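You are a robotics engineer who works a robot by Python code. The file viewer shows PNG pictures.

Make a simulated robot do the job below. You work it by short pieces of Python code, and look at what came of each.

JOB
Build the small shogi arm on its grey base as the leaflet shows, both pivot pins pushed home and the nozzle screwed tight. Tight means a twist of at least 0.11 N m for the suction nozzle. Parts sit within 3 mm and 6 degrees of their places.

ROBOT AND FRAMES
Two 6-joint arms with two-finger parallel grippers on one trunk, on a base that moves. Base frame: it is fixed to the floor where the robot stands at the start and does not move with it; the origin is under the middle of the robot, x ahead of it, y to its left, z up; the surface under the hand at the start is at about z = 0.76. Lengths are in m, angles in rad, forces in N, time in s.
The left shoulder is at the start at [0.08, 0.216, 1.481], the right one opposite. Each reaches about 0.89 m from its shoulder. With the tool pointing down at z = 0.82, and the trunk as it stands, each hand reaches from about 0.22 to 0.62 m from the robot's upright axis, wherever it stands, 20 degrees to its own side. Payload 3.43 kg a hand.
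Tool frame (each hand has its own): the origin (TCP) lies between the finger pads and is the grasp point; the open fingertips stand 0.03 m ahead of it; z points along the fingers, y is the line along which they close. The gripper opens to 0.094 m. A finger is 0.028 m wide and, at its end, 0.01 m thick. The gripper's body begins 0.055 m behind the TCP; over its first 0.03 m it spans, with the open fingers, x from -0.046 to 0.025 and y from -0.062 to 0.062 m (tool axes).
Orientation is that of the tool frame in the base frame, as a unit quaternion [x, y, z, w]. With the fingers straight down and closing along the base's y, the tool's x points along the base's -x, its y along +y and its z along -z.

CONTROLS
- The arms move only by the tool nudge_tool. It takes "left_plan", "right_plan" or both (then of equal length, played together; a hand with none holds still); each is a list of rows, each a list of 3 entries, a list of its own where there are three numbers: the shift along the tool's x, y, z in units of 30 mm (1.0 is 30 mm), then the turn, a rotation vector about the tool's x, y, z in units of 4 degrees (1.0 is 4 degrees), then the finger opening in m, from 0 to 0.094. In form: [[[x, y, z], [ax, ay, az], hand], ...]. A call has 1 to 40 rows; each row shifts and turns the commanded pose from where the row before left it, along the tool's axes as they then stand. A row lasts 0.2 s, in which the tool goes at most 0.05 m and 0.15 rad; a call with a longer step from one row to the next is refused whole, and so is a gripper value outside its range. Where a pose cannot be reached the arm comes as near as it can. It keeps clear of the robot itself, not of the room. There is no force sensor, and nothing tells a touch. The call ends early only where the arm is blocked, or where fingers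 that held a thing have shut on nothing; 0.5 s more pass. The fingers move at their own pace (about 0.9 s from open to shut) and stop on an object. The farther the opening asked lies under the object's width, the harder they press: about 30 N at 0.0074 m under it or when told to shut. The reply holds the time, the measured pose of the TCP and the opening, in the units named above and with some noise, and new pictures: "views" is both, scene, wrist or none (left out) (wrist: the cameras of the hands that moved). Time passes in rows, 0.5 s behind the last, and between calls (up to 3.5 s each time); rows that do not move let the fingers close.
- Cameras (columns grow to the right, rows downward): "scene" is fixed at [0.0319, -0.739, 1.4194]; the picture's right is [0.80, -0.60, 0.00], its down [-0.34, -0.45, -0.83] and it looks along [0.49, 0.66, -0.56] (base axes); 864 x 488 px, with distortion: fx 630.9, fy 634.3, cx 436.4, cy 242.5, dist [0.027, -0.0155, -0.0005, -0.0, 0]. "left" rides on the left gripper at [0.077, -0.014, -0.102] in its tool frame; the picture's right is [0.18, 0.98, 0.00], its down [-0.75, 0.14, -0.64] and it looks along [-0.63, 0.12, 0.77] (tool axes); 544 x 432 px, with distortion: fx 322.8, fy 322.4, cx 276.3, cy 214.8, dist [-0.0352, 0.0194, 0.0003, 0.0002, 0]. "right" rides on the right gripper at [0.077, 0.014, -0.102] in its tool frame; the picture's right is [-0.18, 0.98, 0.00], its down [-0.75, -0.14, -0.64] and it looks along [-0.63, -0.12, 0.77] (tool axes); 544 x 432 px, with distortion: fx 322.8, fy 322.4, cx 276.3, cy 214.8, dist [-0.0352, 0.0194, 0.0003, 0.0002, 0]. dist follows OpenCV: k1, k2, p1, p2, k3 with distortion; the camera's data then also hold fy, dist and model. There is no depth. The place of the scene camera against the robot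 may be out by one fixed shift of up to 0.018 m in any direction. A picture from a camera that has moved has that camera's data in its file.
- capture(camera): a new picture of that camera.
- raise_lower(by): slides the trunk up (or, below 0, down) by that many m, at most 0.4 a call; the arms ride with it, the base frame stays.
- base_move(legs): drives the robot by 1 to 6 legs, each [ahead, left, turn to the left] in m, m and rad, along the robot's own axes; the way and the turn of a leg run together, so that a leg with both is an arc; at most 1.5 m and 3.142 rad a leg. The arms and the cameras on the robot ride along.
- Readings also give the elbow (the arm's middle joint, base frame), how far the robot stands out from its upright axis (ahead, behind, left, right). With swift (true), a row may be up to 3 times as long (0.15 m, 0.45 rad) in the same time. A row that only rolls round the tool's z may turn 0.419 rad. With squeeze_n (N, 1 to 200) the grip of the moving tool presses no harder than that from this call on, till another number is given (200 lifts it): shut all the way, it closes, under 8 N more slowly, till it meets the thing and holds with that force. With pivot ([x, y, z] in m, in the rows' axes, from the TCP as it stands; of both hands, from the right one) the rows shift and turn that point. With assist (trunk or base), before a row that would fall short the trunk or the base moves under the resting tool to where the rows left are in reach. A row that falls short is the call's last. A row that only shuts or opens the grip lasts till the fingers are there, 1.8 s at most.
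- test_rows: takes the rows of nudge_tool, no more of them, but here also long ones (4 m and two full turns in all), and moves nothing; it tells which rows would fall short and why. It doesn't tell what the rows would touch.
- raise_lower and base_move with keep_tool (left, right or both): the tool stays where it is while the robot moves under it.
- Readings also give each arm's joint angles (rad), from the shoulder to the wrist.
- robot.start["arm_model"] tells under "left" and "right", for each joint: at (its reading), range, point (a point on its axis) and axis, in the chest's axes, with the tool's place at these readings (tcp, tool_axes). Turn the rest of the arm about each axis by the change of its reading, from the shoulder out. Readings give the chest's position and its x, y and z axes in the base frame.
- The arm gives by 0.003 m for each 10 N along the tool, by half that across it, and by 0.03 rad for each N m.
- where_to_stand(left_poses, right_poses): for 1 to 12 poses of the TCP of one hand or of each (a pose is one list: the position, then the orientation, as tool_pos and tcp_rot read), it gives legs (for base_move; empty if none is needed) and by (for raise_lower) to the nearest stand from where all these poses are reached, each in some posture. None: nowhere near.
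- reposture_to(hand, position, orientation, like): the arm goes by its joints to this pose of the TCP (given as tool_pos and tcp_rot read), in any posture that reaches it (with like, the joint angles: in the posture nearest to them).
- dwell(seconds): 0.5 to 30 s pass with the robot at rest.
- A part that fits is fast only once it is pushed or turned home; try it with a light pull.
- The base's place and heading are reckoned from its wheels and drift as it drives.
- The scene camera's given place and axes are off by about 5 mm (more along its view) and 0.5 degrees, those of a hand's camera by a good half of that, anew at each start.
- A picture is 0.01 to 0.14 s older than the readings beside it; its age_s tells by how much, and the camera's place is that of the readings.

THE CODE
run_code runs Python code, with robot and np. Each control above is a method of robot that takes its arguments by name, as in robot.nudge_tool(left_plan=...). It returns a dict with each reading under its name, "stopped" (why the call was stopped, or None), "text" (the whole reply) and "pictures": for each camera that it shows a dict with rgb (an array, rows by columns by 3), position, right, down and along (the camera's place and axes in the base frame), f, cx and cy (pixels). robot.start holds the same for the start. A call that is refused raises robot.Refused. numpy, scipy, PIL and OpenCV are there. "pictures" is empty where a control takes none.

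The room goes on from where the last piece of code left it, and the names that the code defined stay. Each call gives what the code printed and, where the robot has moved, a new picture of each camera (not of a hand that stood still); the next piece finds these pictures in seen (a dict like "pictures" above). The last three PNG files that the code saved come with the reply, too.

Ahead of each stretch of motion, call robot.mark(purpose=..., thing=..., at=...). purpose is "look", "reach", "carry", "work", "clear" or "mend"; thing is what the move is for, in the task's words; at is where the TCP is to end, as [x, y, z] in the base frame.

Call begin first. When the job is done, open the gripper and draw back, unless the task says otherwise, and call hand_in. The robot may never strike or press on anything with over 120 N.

Request:
begin()

```text
The code runs in /workdir/runs/start0.
t: 0.0
left_tool_pos: [0.584, 0.2581, 1.0682]
left_tcp_rot: [0.0, 1.0, 0.0, 0.0]
left_width: 0.0939
left_joint angles: [0.084, 0.482, 0.0, 1.515, 0.0, -1.997, -0.084]
left_elbow: [0.2831, 0.2327, 1.1785]
right_tool_pos: [0.548, -0.2012, 1.05]
right_tcp_rot: [0.0, 1.0, 0.0, 0.001]
right_width: 0.0942
right_joint angles: [-0.033, 0.37, 0.0, 1.634, 0.0, -2.005, 0.033]
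right_elbow: [0.2457, -0.2103, 1.1553]
trunk travel left (down, up): [-0.812, 0.028]
robot x, y, heading: [0.0006, -0.0031, 0.0]
stands out: [0.63, 0.332, 0.32, 0.304]
chest position: [0.0003, -0.0004, 1.4806]
chest axes: [[1.0, 0.0, -0.0003], [0.0, 1.0, 0.0], [0.0003, 0.0, 1.0]]
at 0 s; pictures: scene, right, left
```

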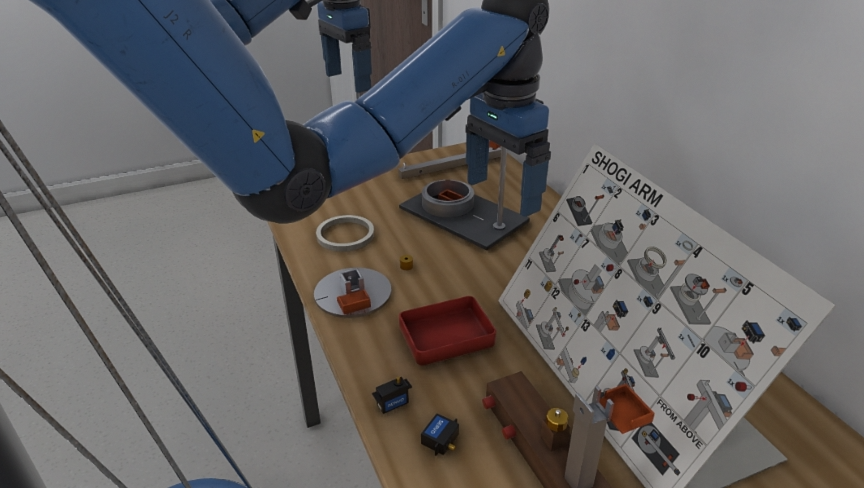

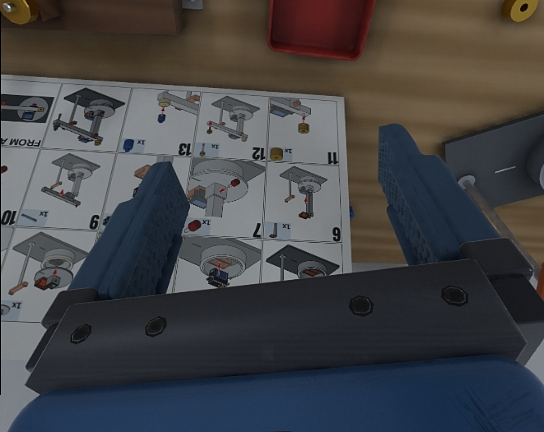

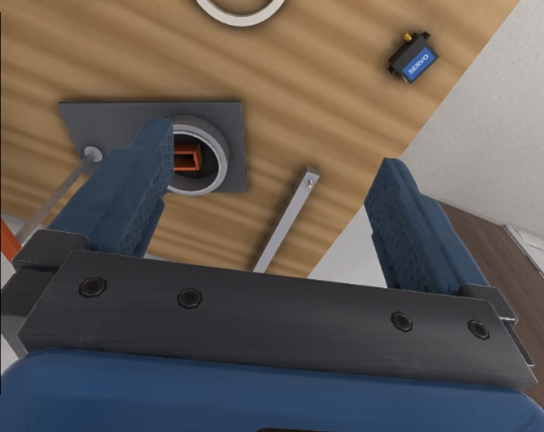

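```python
import cv2, os
from PIL import Image
print(robot.start.keys())
P=robot.start['pictures']
for k,v in P.items():
    print(k,{a:(b if a!='rgb' else b.shape) for a,b in v.items()})
print(robot.start['arm_model'])
def crop(pic,x0,y0,x1,y1,s,name,rot=False):
    im=pic['rgb'] if isinstance(pic,dict) else pic
    c=im[y0:y1,x0:x1]
    c=cv2.resize(c,None,fx=s,fy=s,interpolation=cv2.INTER_CUBIC)
    if rot: c=c[::-1,::-1]
    Image.fromarray(np.ascontiguousarray(c)).save(name)
crop(P['scene'],490,135,840,488,4,'a.png')
crop(P['right'],0,70,360,330,4,'b.png',True)
```

```text
dict_keys(['stopped', 'text', 't', 'left_tool_pos', 'left_tcp_rot', 'left_width', 'left_joint angles', 'left_elbow', 'right_tool_pos', 'right_tcp_rot', 'right_width', 'right_joint angles', 'right_elbow', 'trunk travel left (down, up)', 'robot x, y, heading', 'stands out', 'chest position', 'chest axes', 'pictures', 'arm_model'])
scene {'position': array([ 0.0319, -0.739 ,  1.4194]), 'right': array([ 0.8028, -0.5963,  0.    ]), 'down': array([-0.3354, -0.4515, -0.8268]), 'along': array([ 0.493 ,  0.6637, -0.5625]), 'f': 630.9, 'cx': 436.4, 'cy': 242.5, 'fy': 634.3, 'dist': array([ 0.027 , -0.0155, -0.0005, -0.    ,  0.    ]), 'model': 'radial', 'age_s': 0.116, 'rgb': (488, 864, 3)}
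right {'position': array([ 0.4712, -0.1855,  1.1522]), 'right': array([1.836e-01, 9.830e-01, 5.000e-04]), 'down': array([ 0.7523, -0.1409,  0.6435]), 'along': array([ 0.6326, -0.1177, -0.7654]), 'f': 322.8, 'cx': 276.3, 'cy': 214.8, 'fy': 322.4, 'dist': array([-0.0352,  0.0194,  0.0003,  0.0002,  0.    ]), 'model': 'radial', 'age_s': 0.033, 'rgb': (432, 544, 3)}
left {'position': array([0.5065, 0.2442, 1.1709]), 'right': array([-1.853e-01,  9.827e-01, -2.000e-04]), 'down': array([0.7529, 0.1422, 0.6425]), 'along': array([ 0.6314,  0.1189, -0.7662]), 'f': 322.8, 'cx': 276.3, 'cy': 214.8, 'fy': 322.4, 'dist': array([-0.0352,  0.0194,  0.0003,  0.0002,  0.    ]), 'model': 'radial', 'age_s': 0.031, 'rgb': (432, 544, 3)}
{'left': {'at': [0.0843, 0.48171, 0.0, 1.51547, 0.0, -1.99701, -0.0843], 'range': [[-1.8675, 1.8675], [-1.15192, 2.16421], [0.0, 0.0], [0.03491, 2.56563], [-2.86234, 2.86234], [-2.00713, 2.00713], [-3.00197, 3.00197]], 'point': [[0.0796, 0.2156, 0.1021], [0.0796, 0.2156, 0.0002], [0.1298, 0.2199, -0.0961], [0.2797, 0.2325, -0.3038], [0.3871, 0.2416, -0.2954], [0.583, 0.2581, -0.2061], [0.583, 0.2581, -0.2761]], 'axis': [[-0.0003, 0.0, 1.0], [0.0842, -0.9964, 0.0], [0.0, 0.0, 0.0], [0.0842, -0.9964, 0.0], [-0.9072, -0.0767, -0.4137], [0.0842, -0.9964, 0.0], [-0.0003, -0.0001, 1.0]], 'slides': [False, False, False, False, False, False, False], 'tcp': [0.5831, 0.2582, -0.4111], 'tool_axes': [[-1.0, -0.0001, -0.0003], [-0.0001, 1.0, 0.0001], [0.0003, 0.0001, -1.0]]}, 'right': {'at': [-0.03334, 0.37071, 0.0, 1.6345, 0.0, -2.00521, 0.03334], 'range': [[-1.8675, 1.8675], [-1.15192, 2.16421], [0.0, 0.0], [0.03491, 2.56563], [-2.86234, 2.86234], [-2.00713, 2.00713], [-3.00197, 3.00197]], 'point': [[0.0796, -0.2157, 0.1021], [0.0796, -0.2157, 0.0002], [0.119, -0.2143,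 -0.1011], [0.2454, -0.2101, -0.3241], [0.3531, -0.2065, -0.3149], [0.5488, -0.2, -0.224], [0.5489, -0.2, -0.294]], 'axis': [[0.0003, 0.0, -1.0], [0.0333, -0.9994, 0.0], [0.0, 0.0, 0.0], [0.0333, -0.9994, 0.0], [0.9065, 0.0302, 0.4211], [0.0333, -0.9994, 0.0001], [0.0003, -0.0001, -1.0]], 'slides': [False, False, False, False, False, False, False], 'tcp': [0.5489, -0.2, -0.429], 'tool_axes': [[-1.0, 0.0001, -0.0003], [0.0001, 1.0, -0.0001], [0.0003, -0.0001, -1.0]]}}
at 0 s; pictures: a.png, b.png
```

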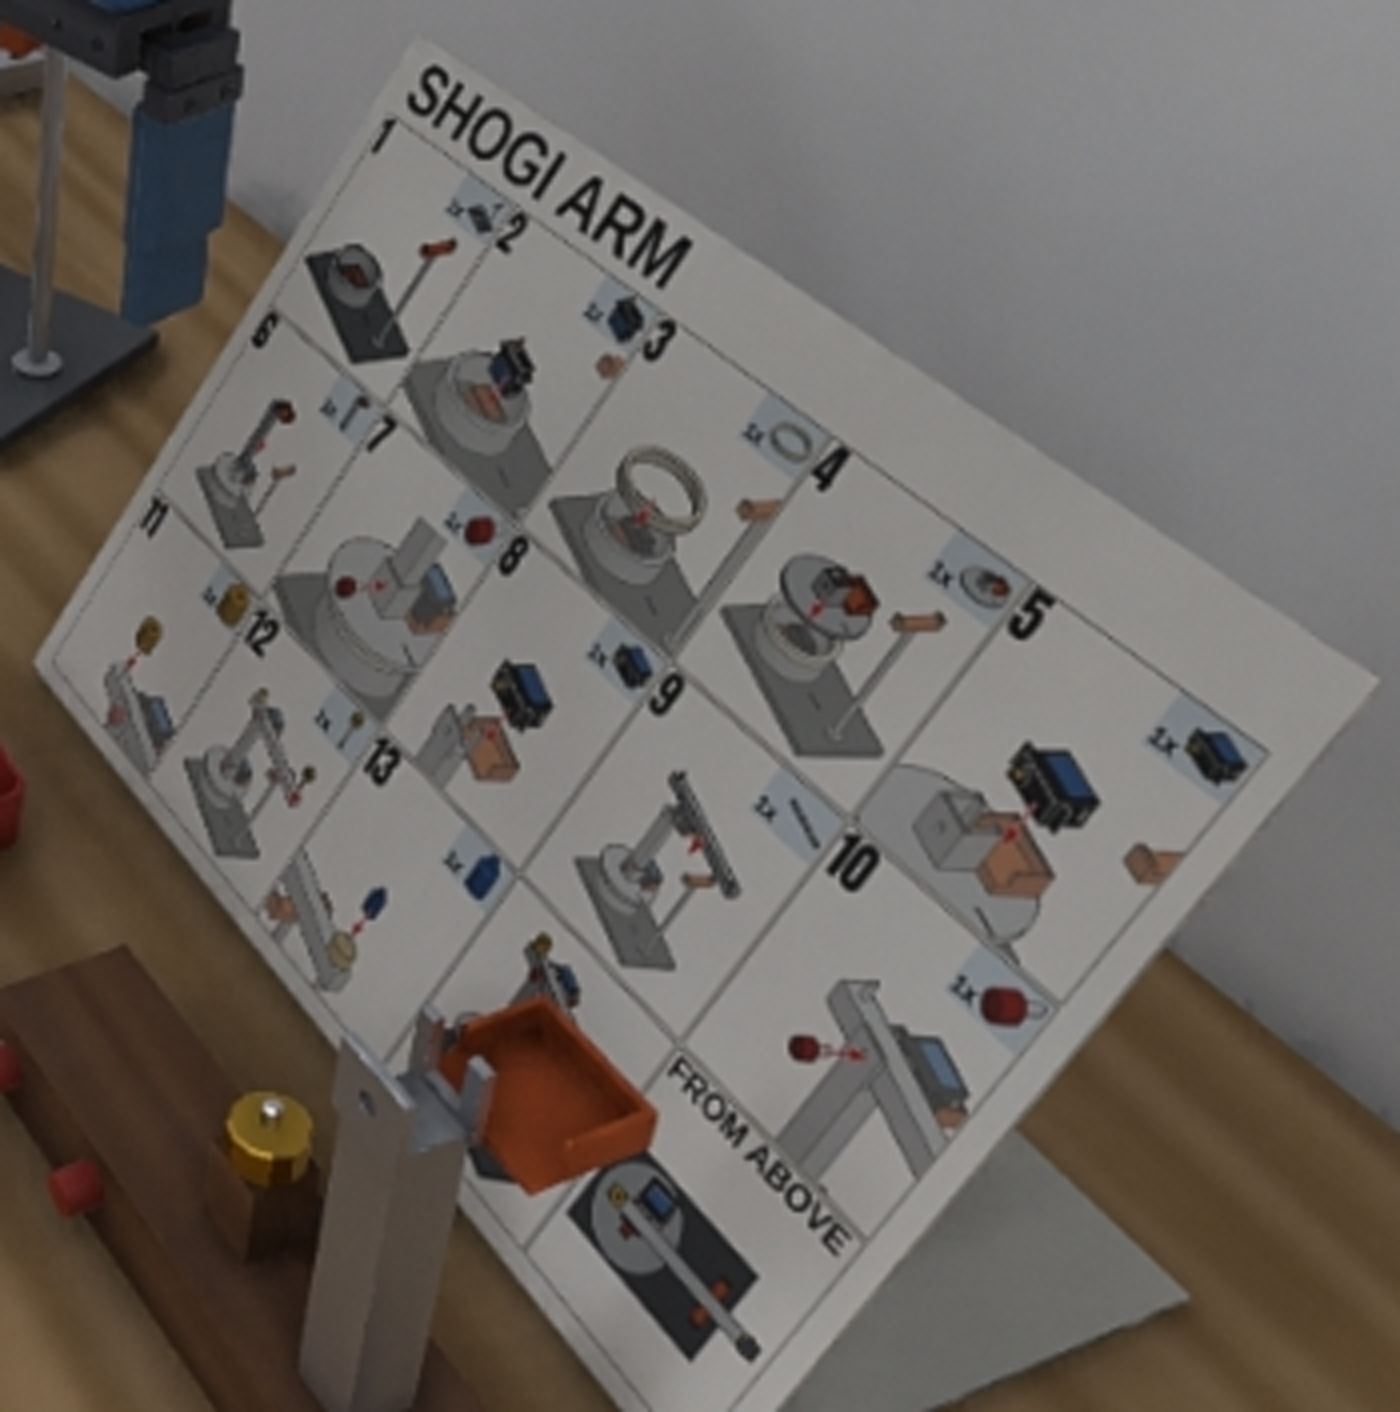

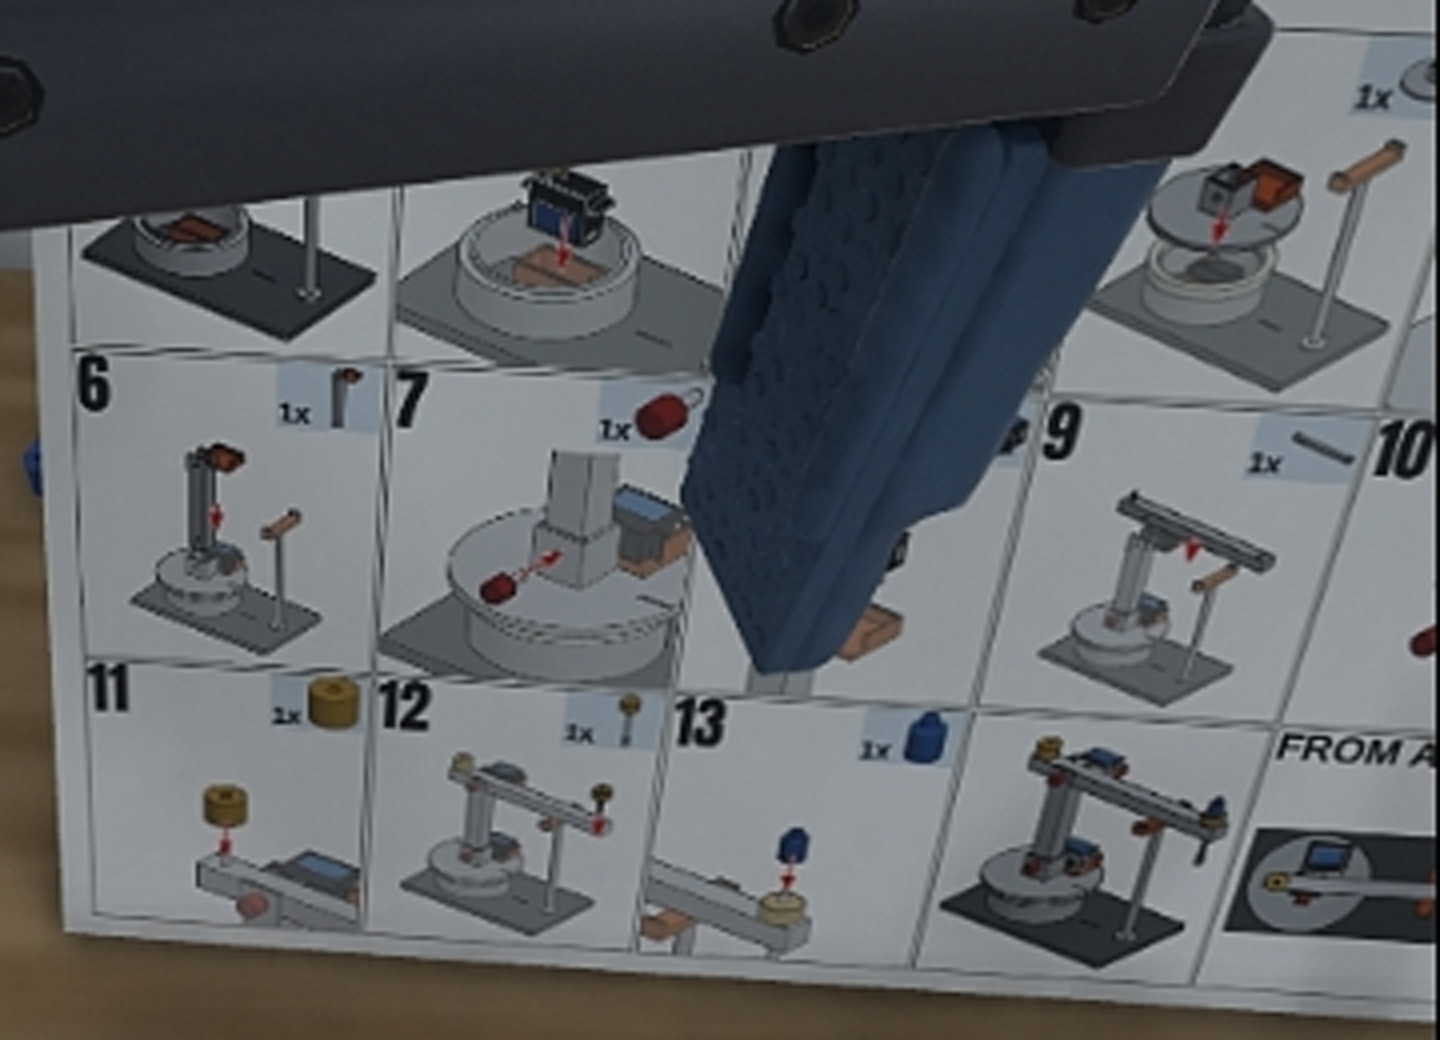

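```python
from scipy.spatial.transform import Rotation as Rot
import time
def cap(cam,n=6):
    acc=None
    for i in range(n):
        r=robot.capture(camera=cam); p=r['pictures'][cam]
        acc=p['rgb'].astype(np.float32) if acc is None else acc+p['rgb']
    p=dict(p); p['rgb']=np.clip(acc/n+.5,0,255).astype(np.uint8); p['r']=r
    return p
t0=time.time()
S0=cap('scene',8); L0=cap('left',8); R0=cap('right',8)
print(time.time()-t0, S0['r']['text'])
def gam(im,g=0.7): return (255*(im/255.)**g).astype(np.uint8)
def crop(pic,x0,y0,x1,y1,s,name,rot=False,g=0.75,grid=0):
    im=pic['rgb'] if isinstance(pic,dict) else pic
    c=gam(im[y0:y1,x0:x1],g)
    c=cv2.resize(c,None,fx=s,fy=s,interpolation=cv2.INTER_CUBIC)
    c=np.ascontiguousarray(c)
    if grid:
        for x in range((x0//grid+1)*grid,x1,grid):
            X=int((x-x0+.5)*s); cv2.line(c,(X,0),(X,8),(255,255,0),1); cv2.putText(c,str(x),(X-12,20),0,0.4,(255,255,0),1)
            for y in range((y0//grid+1)*grid,y1,grid):
                cv2.circle(c,(X,int((y-y0+.5)*s)),1,(0,255,255),-1)
        for y in range((y0//grid+1)*grid,y1,grid):
            Y=int((y-y0+.5)*s); cv2.line(c,(0,Y),(8,Y),(255,255,0),1); cv2.putText(c,str(y),(10,Y+4),0,0.4,(255,255,0),1)
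    if rot: c=c[::-1,::-1]
    Image.fromarray(np.ascontiguousarray(c)).save(name)
crop(S0,300,130,560,330,5,'a.png',grid=20)
crop(S0,360,340,680,488,4,'b.png',grid=20)
crop(L0,0,0,544,300,3,'c.png',grid=20)
```

```text
15.210745096206665 taken
at 0 s; pictures: a.png, b.png, c.png
```

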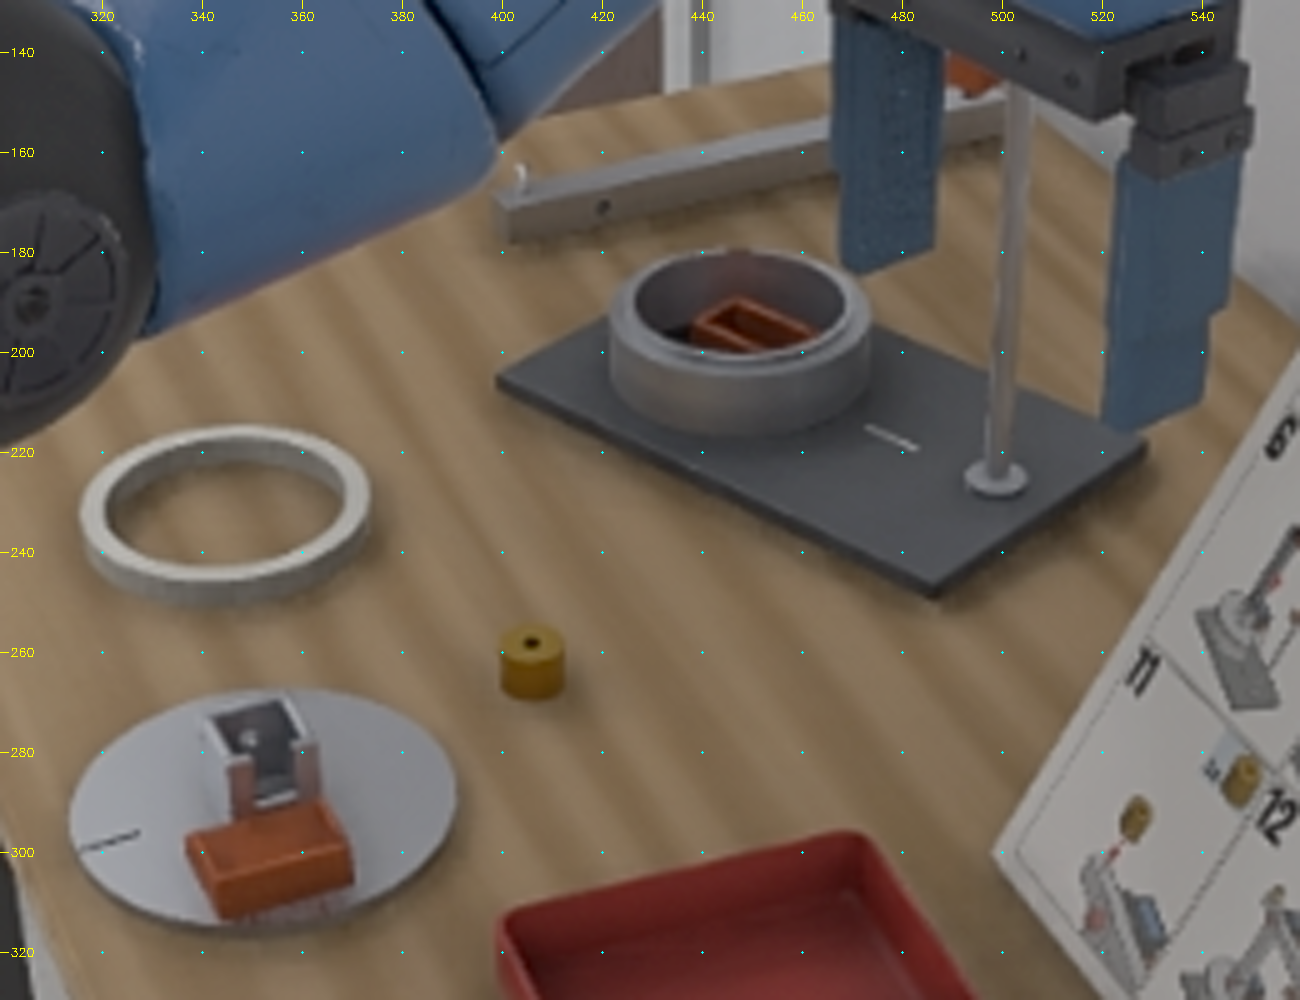

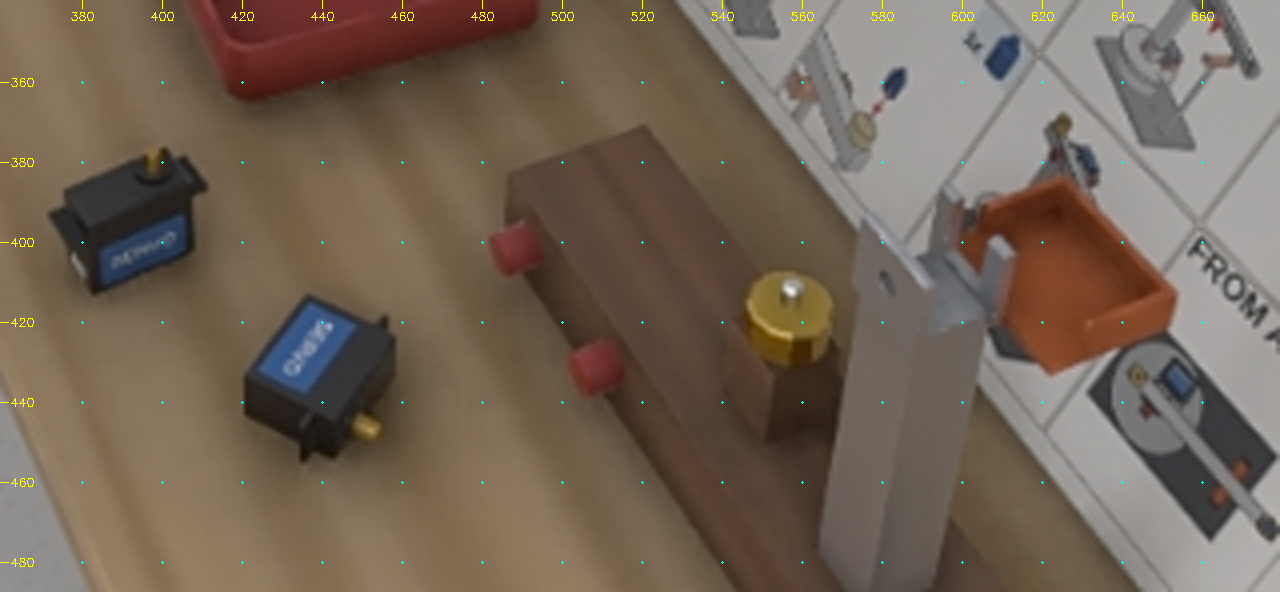

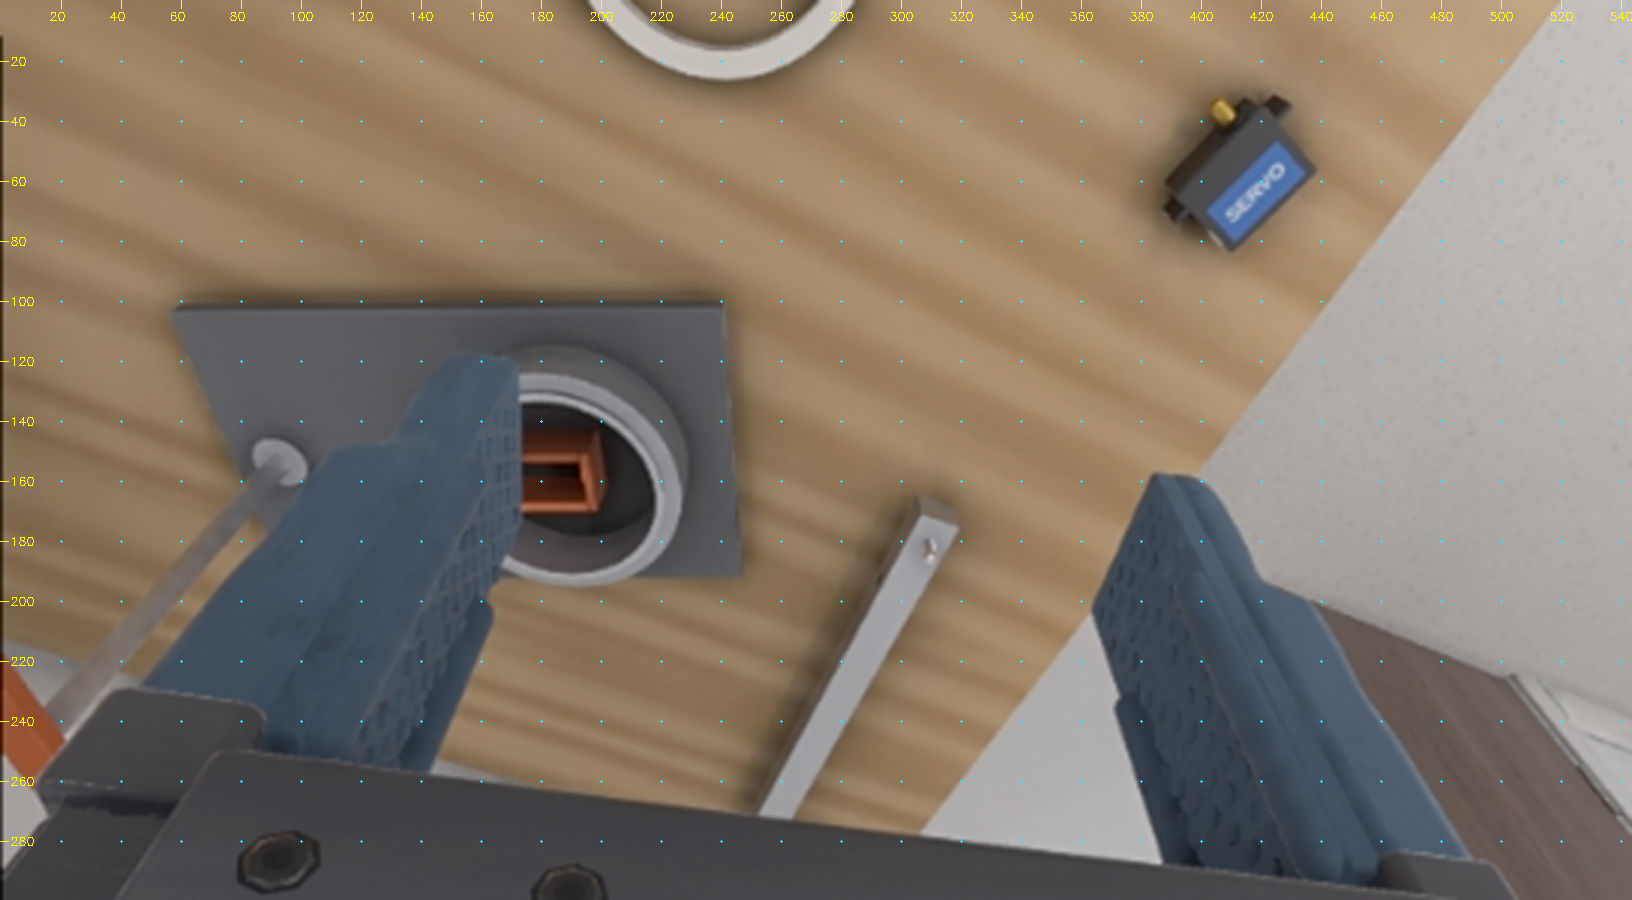

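```python
def KD(p): return np.array([[p['f'],0,p['cx']],[0,p['fy'],p['cy']],[0,0,1.]]), np.array(p['dist'],float)
def RC(p):
    M=np.array([p['right'],p['down'],p['along']],float).T
    u,s,vt=np.linalg.svd(M); return u@vt
def ray(p,uv):
    K,D=KD(p); q=cv2.undistortPoints(np.array(uv,float).reshape(-1,1,2),K,D).reshape(-1,2)
    d=np.c_[q,np.ones(len(q))]@RC(p).T
    d/=np.linalg.norm(d,axis=1)[:,None]
    return d if np.ndim(uv)>1 else d[0]
def onz(p,uv,z):
    d=ray(p,uv); o=np.array(p['position'])
    return o+d*((z-o[2])/d[...,2])[...,None]
def proj(p,X):
    K,D=KD(p); X2=(np.array(X,float).reshape(-1,3)-p['position'])@RC(p)
    uv=cv2.projectPoints(X2,np.zeros(3),np.zeros(3),K,D)[0].reshape(-1,2)
    return uv if np.ndim(X)>1 else uv[0]
def tri(*obs):
    A=np.zeros((3,3));b=np.zeros(3)
    for p,uv in obs:
        d=ray(p,uv);M=np.eye(3)-np.outer(d,d);A+=M;b+=M@p['position']
    X=np.linalg.solve(A,b)
    return X,[np.round(proj(p,X)-uv,1) for p,uv in obs]
np.set_printoptions(precision=4,suppress=True,linewidth=160)
print('plate c1',tri((S0,(399,205)),(L0,(240.5,101))))
print('plate c2',tri((S0,(486,246.5)),(L0,(57,103))))
print('post foot',tri((S0,(499,225)),(L0,(93,153.5)),(R0,(466,182))))
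print('peg',tri((S0,(403.5,163)),(L0,(309.5,185))))
print('cw',tri((S0,(406,258)),(R0,(524,8))))
for n,uv,z in [('ring',(345,230),.772),('tt',(352,290),.766),('servoUp',(392,386),.795),('servoLy',(440,428),.78),('pin1',(488,402),.785),('pin2',(508,432),.785),('tube',(557,412),.86),('col',(592,405),.92),('tray',(447,335),.76)]:
    print(n,onz(S0,uv,z))
print('servoL',onz(L0,(413,58),.78))
print('nozzle',onz(R0,(352,213),.77))
# leaflet rectification
src=np.float32([[589.5,164.5],[806.5,323],[677,520],[503.5,299.5]])
src=np.float32([[589.5,164.5],[806.5,323],[706.5,445],[530,256.5]])
W=1800;H=1200
dst=np.float32([[0,0],[W,0],[W,800],[0,800]])
Hm=cv2.getPerspectiveTransform(src,dst)
Image.fromarray(gam(cv2.warpPerspective(S0['rgb'],Hm,(W,H),flags=cv2.INTER_CUBIC),.6)).save('a.png')
def topdown(p,x0,x1,y0,y1,z,res,name=None,g=.75):
    xs=np.arange(x1,x0,-res);ys=np.arange(y1,y0,-res)
    X,Y=np.meshgrid(xs,ys,indexing='ij')
    uv=proj(p,np.c_[X.ravel(),Y.ravel(),np.full(X.size,z)]).astype(np.float32).reshape(len(xs),len(ys),2)
    im=gam(cv2.remap(p['rgb'],uv[...,0],uv[...,1],cv2.INTER_CUBIC),g)
    if name: Image.fromarray(im).save(name)
    return im
im=topdown(S0,.2,1.05,-.7,.6,.76,.001)
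im=np.ascontiguousarray(im)
for x in np.arange(.3,1.05,.1):
    for y in np.arange(-.6,.6,.1):
        cv2.circle(im,(int((.6-y)*1000),int((1.05-x)*1000)),2,(0,255,255),-1); cv2.putText(im,'%.1f,%.1f'%(x,y),(int((.6-y)*1000)+3,int((1.05-x)*1000)),0,.35,(0,255,255),1)
Image.fromarray(im).save('b.png')
crop(R0,0,0,544,270,3,'c.png',grid=20)
```

```text
plate c1 (array([0.6644, 0.2297, 0.7352]), [array([ 4.5, -2.2]), array([ 3.5, -7.3])])
plate c2 (array([ 0.7037, -0.0083,  0.7479]), [array([ 5.2, -4.1]), array([ 3.1, -8.9])])
post foot (array([0.7717, 0.0325, 0.7589]), [array([ 5.1, -8.2]), array([ 4. , -4.9]), array([-4.8, -6.7])])
peg (array([0.7604, 0.3491, 0.7595]), [array([ 5.1, -3.6]), array([ 3.9, -8.6])])
cw (array([0.5779, 0.0935, 0.7068]), [array([0.4, 0.1]), array([ 0.8, -0.7])])
ring [0.4863 0.1606 0.772 ]
tt [0.4092 0.0036 0.766 ]
servoUp [ 0.3325 -0.236   0.795 ]
servoLy [ 0.3498 -0.3186  0.78  ]
pin1 [ 0.4227 -0.3257  0.785 ]
pin2 [ 0.4114 -0.377   0.785 ]
tube [ 0.4296 -0.432   0.86  ]
col [ 0.4222 -0.4797  0.92  ]
tray [ 0.4737 -0.1714  0.76  ]
servoL [0.572  0.4139 0.78  ]
nozzle [ 0.805  -0.1288  0.77  ]
at 0 s; pictures: a.png, b.png, c.png
```

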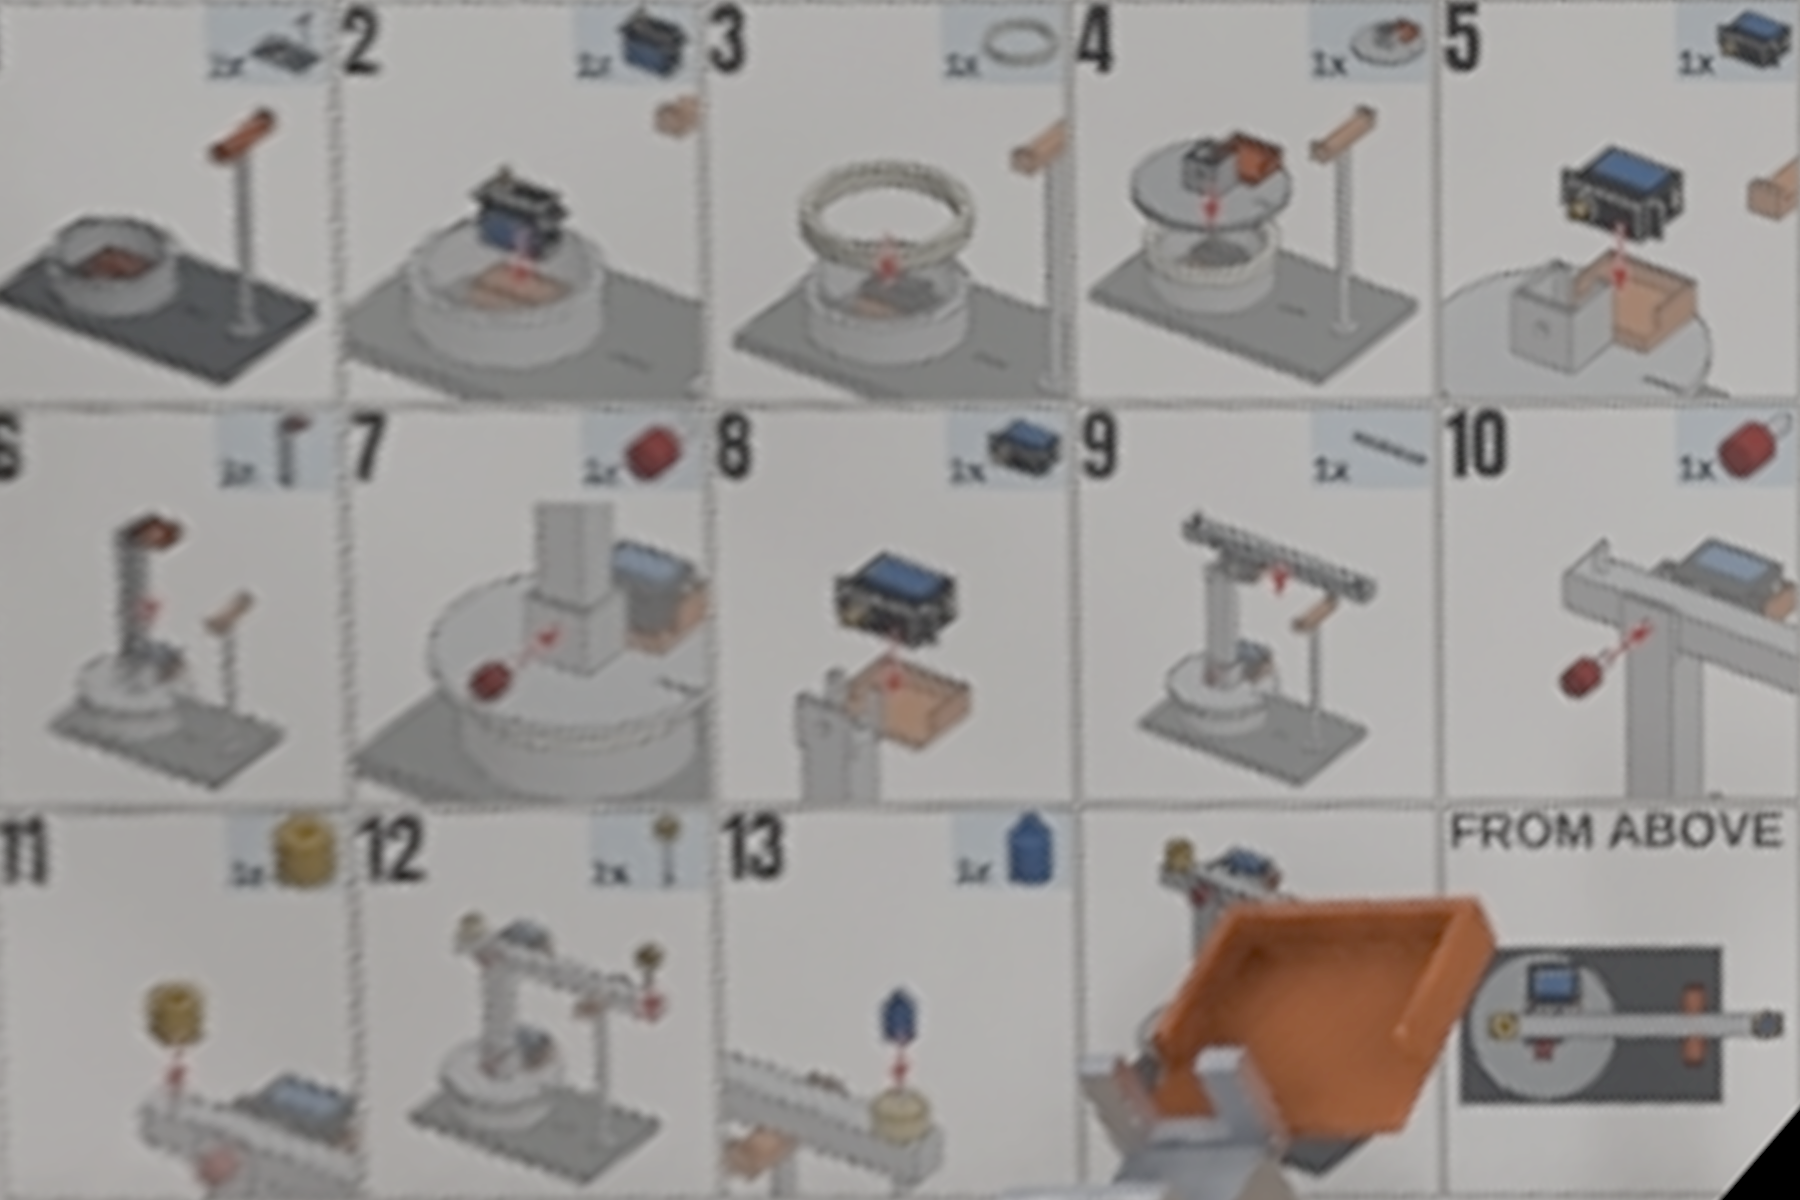

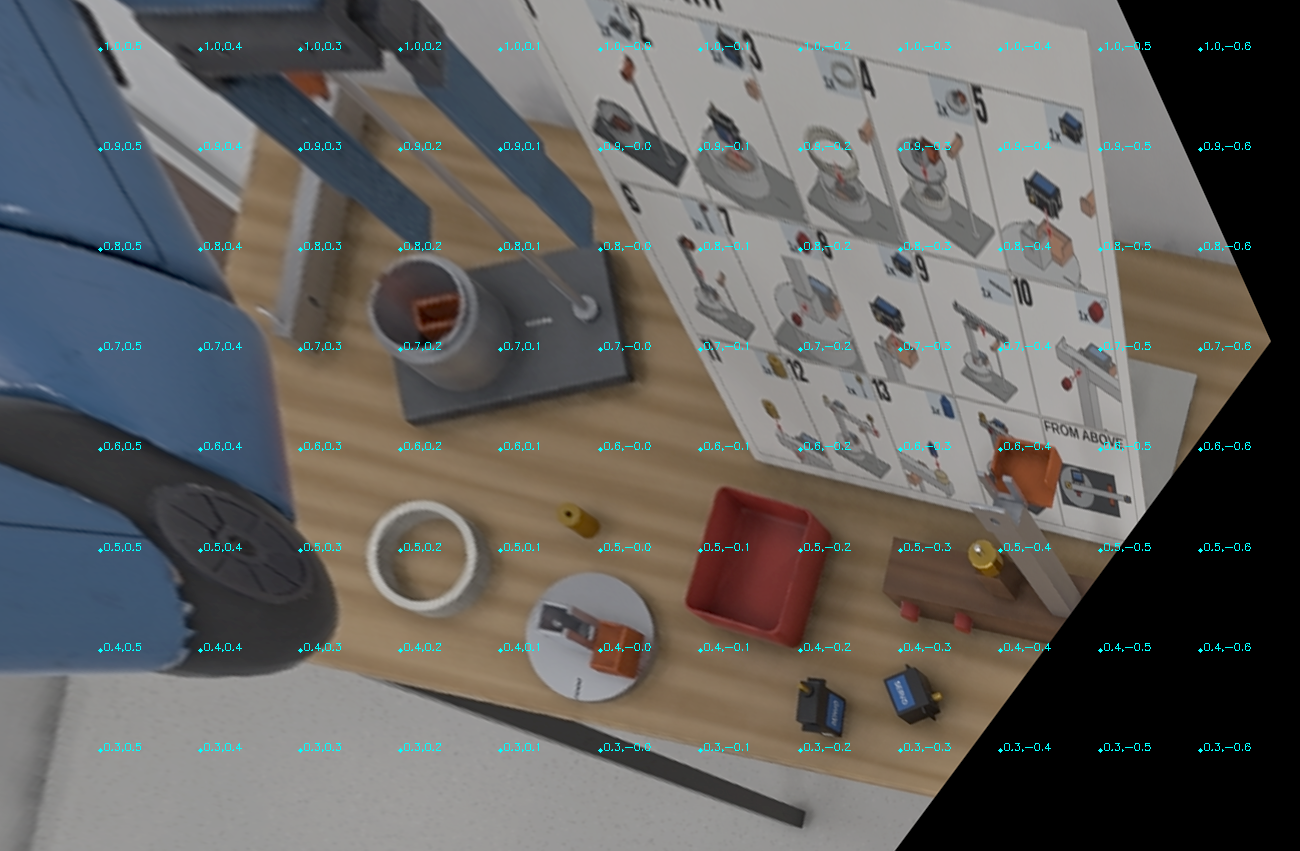

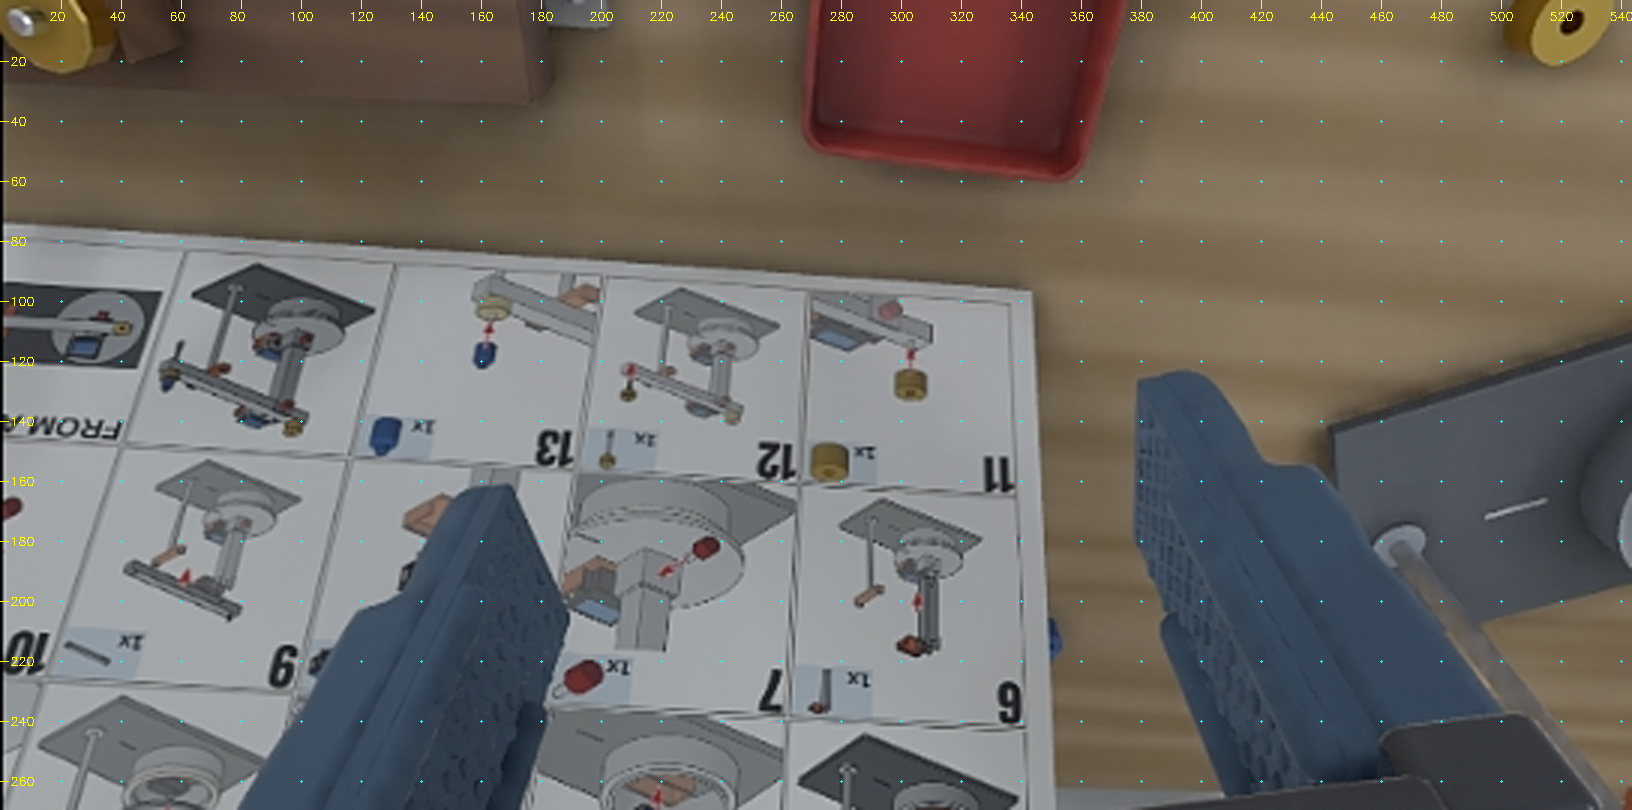

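```python
for h in ['right','left']:
    t=np.array(robot.start[h+'_tool_pos'])
    for d in [(-.014,.047,-.03),(.014,.047,-.03),(-.014,.057,-.03),(-.014,-.047,-.03),(-.014,-.057,-.03),(.014,-.057,-.03)]:
        print(h,d,proj(S0,t+d).round(1),proj(R0 if h=='right' else L0,t+d).round(1))
print('c2 LR',tri((R0,(444.5,143.5)),(L0,(57,103))))
print('post LR',tri((L0,(92.8,153.3)),(R0,(466,181.5))))
for z in [.1,.2,.3,.4,.5]: print('base',z,onz(S0,(215,480),z),onz(S0,(250,488),z),onz(S0,(170,487),z))
crop(S0,0,100,330,488,3,'a.png',grid=20)
crop(S0,300,0,570,230,5,'b.png',grid=10)
crop(S0,355,365,470,465,12,'c.png',grid=10,g=.55)
print(robot.where_to_stand(left_poses=[[.72,.17,.80,0,1,0,0],[.57,.42,.79,0,1,0,0],[.85,.31,.79,0,1,0,0]],right_poses=[[.72,.17,.80,0,1,0,0],[.35,-.22,.80,0,1,0,0]]))
```

```text
right (-0.014, 0.047, -0.03) [476.3 167.1] [375.  116.2]
right (0.014, 0.047, -0.03) [491.9 161.4] [374.6 170.9]
right (-0.014, 0.057, -0.03) [471.6 164.3] [398.9 112.2]
right (-0.014, -0.047, -0.03) [523.8 194.9] [167.7 152.1]
right (-0.014, -0.057, -0.03) [529.3 198.1] [147.6 155.7]
right (0.014, -0.057, -0.03) [545.3 191.5] [170.8 202.3]
left (-0.014, 0.047, -0.03) [333.5  59.8] [380.  152.8]
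left (0.014, 0.047, -0.03) [346.7  56.9] [359.2 199.9]
left (-0.014, 0.057, -0.03) [330.9  58.3] [400.1 156.4]
left (-0.014, -0.047, -0.03) [359.8  73.9] [173.3 116.9]
left (-0.014, -0.057, -0.03) [362.7  75.5] [149.6 112.8]
left (0.014, -0.057, -0.03) [376.3  72.3] [153.  168.1]
c2 LR (array([ 0.7079, -0.0034,  0.7677]), [array([ 0. , -0.5]), array([-0.1,  0.5])])
post LR (array([0.7718, 0.0328, 0.7738]), [array([-0.1,  0.5]), array([-0. , -0.5])])
base 0.1 [0.1652 0.3276 0.1   ] [0.2234 0.2571 0.1   ] [0.0737 0.3728 0.1   ]
base 0.2 [0.1551 0.2467 0.2   ] [0.2089 0.1816 0.2   ] [0.0705 0.2886 0.2   ]
base 0.3 [0.145  0.1659 0.3   ] [0.1943 0.1061 0.3   ] [0.0673 0.2043 0.3   ]
base 0.4 [0.1349 0.085  0.4   ] [0.1798 0.0306 0.4   ] [0.0642 0.12   0.4   ]
base 0.5 [0.1248 0.0042 0.5   ] [ 0.1653 -0.0449  0.5   ] [0.061  0.0358 0.5   ]
{'stopped': None, 'text': 'legs: [[0.15, 0.225, 0.0], [0.0, 0.0, -0.262]]\nby: -0.2', 'legs': [[0.15, 0.225, 0.0], [0.0, 0.0, -0.262]], 'by': -0.2, 'pictures': {}}
at 0 s; pictures: scene, a.png, b.png, c.png
```

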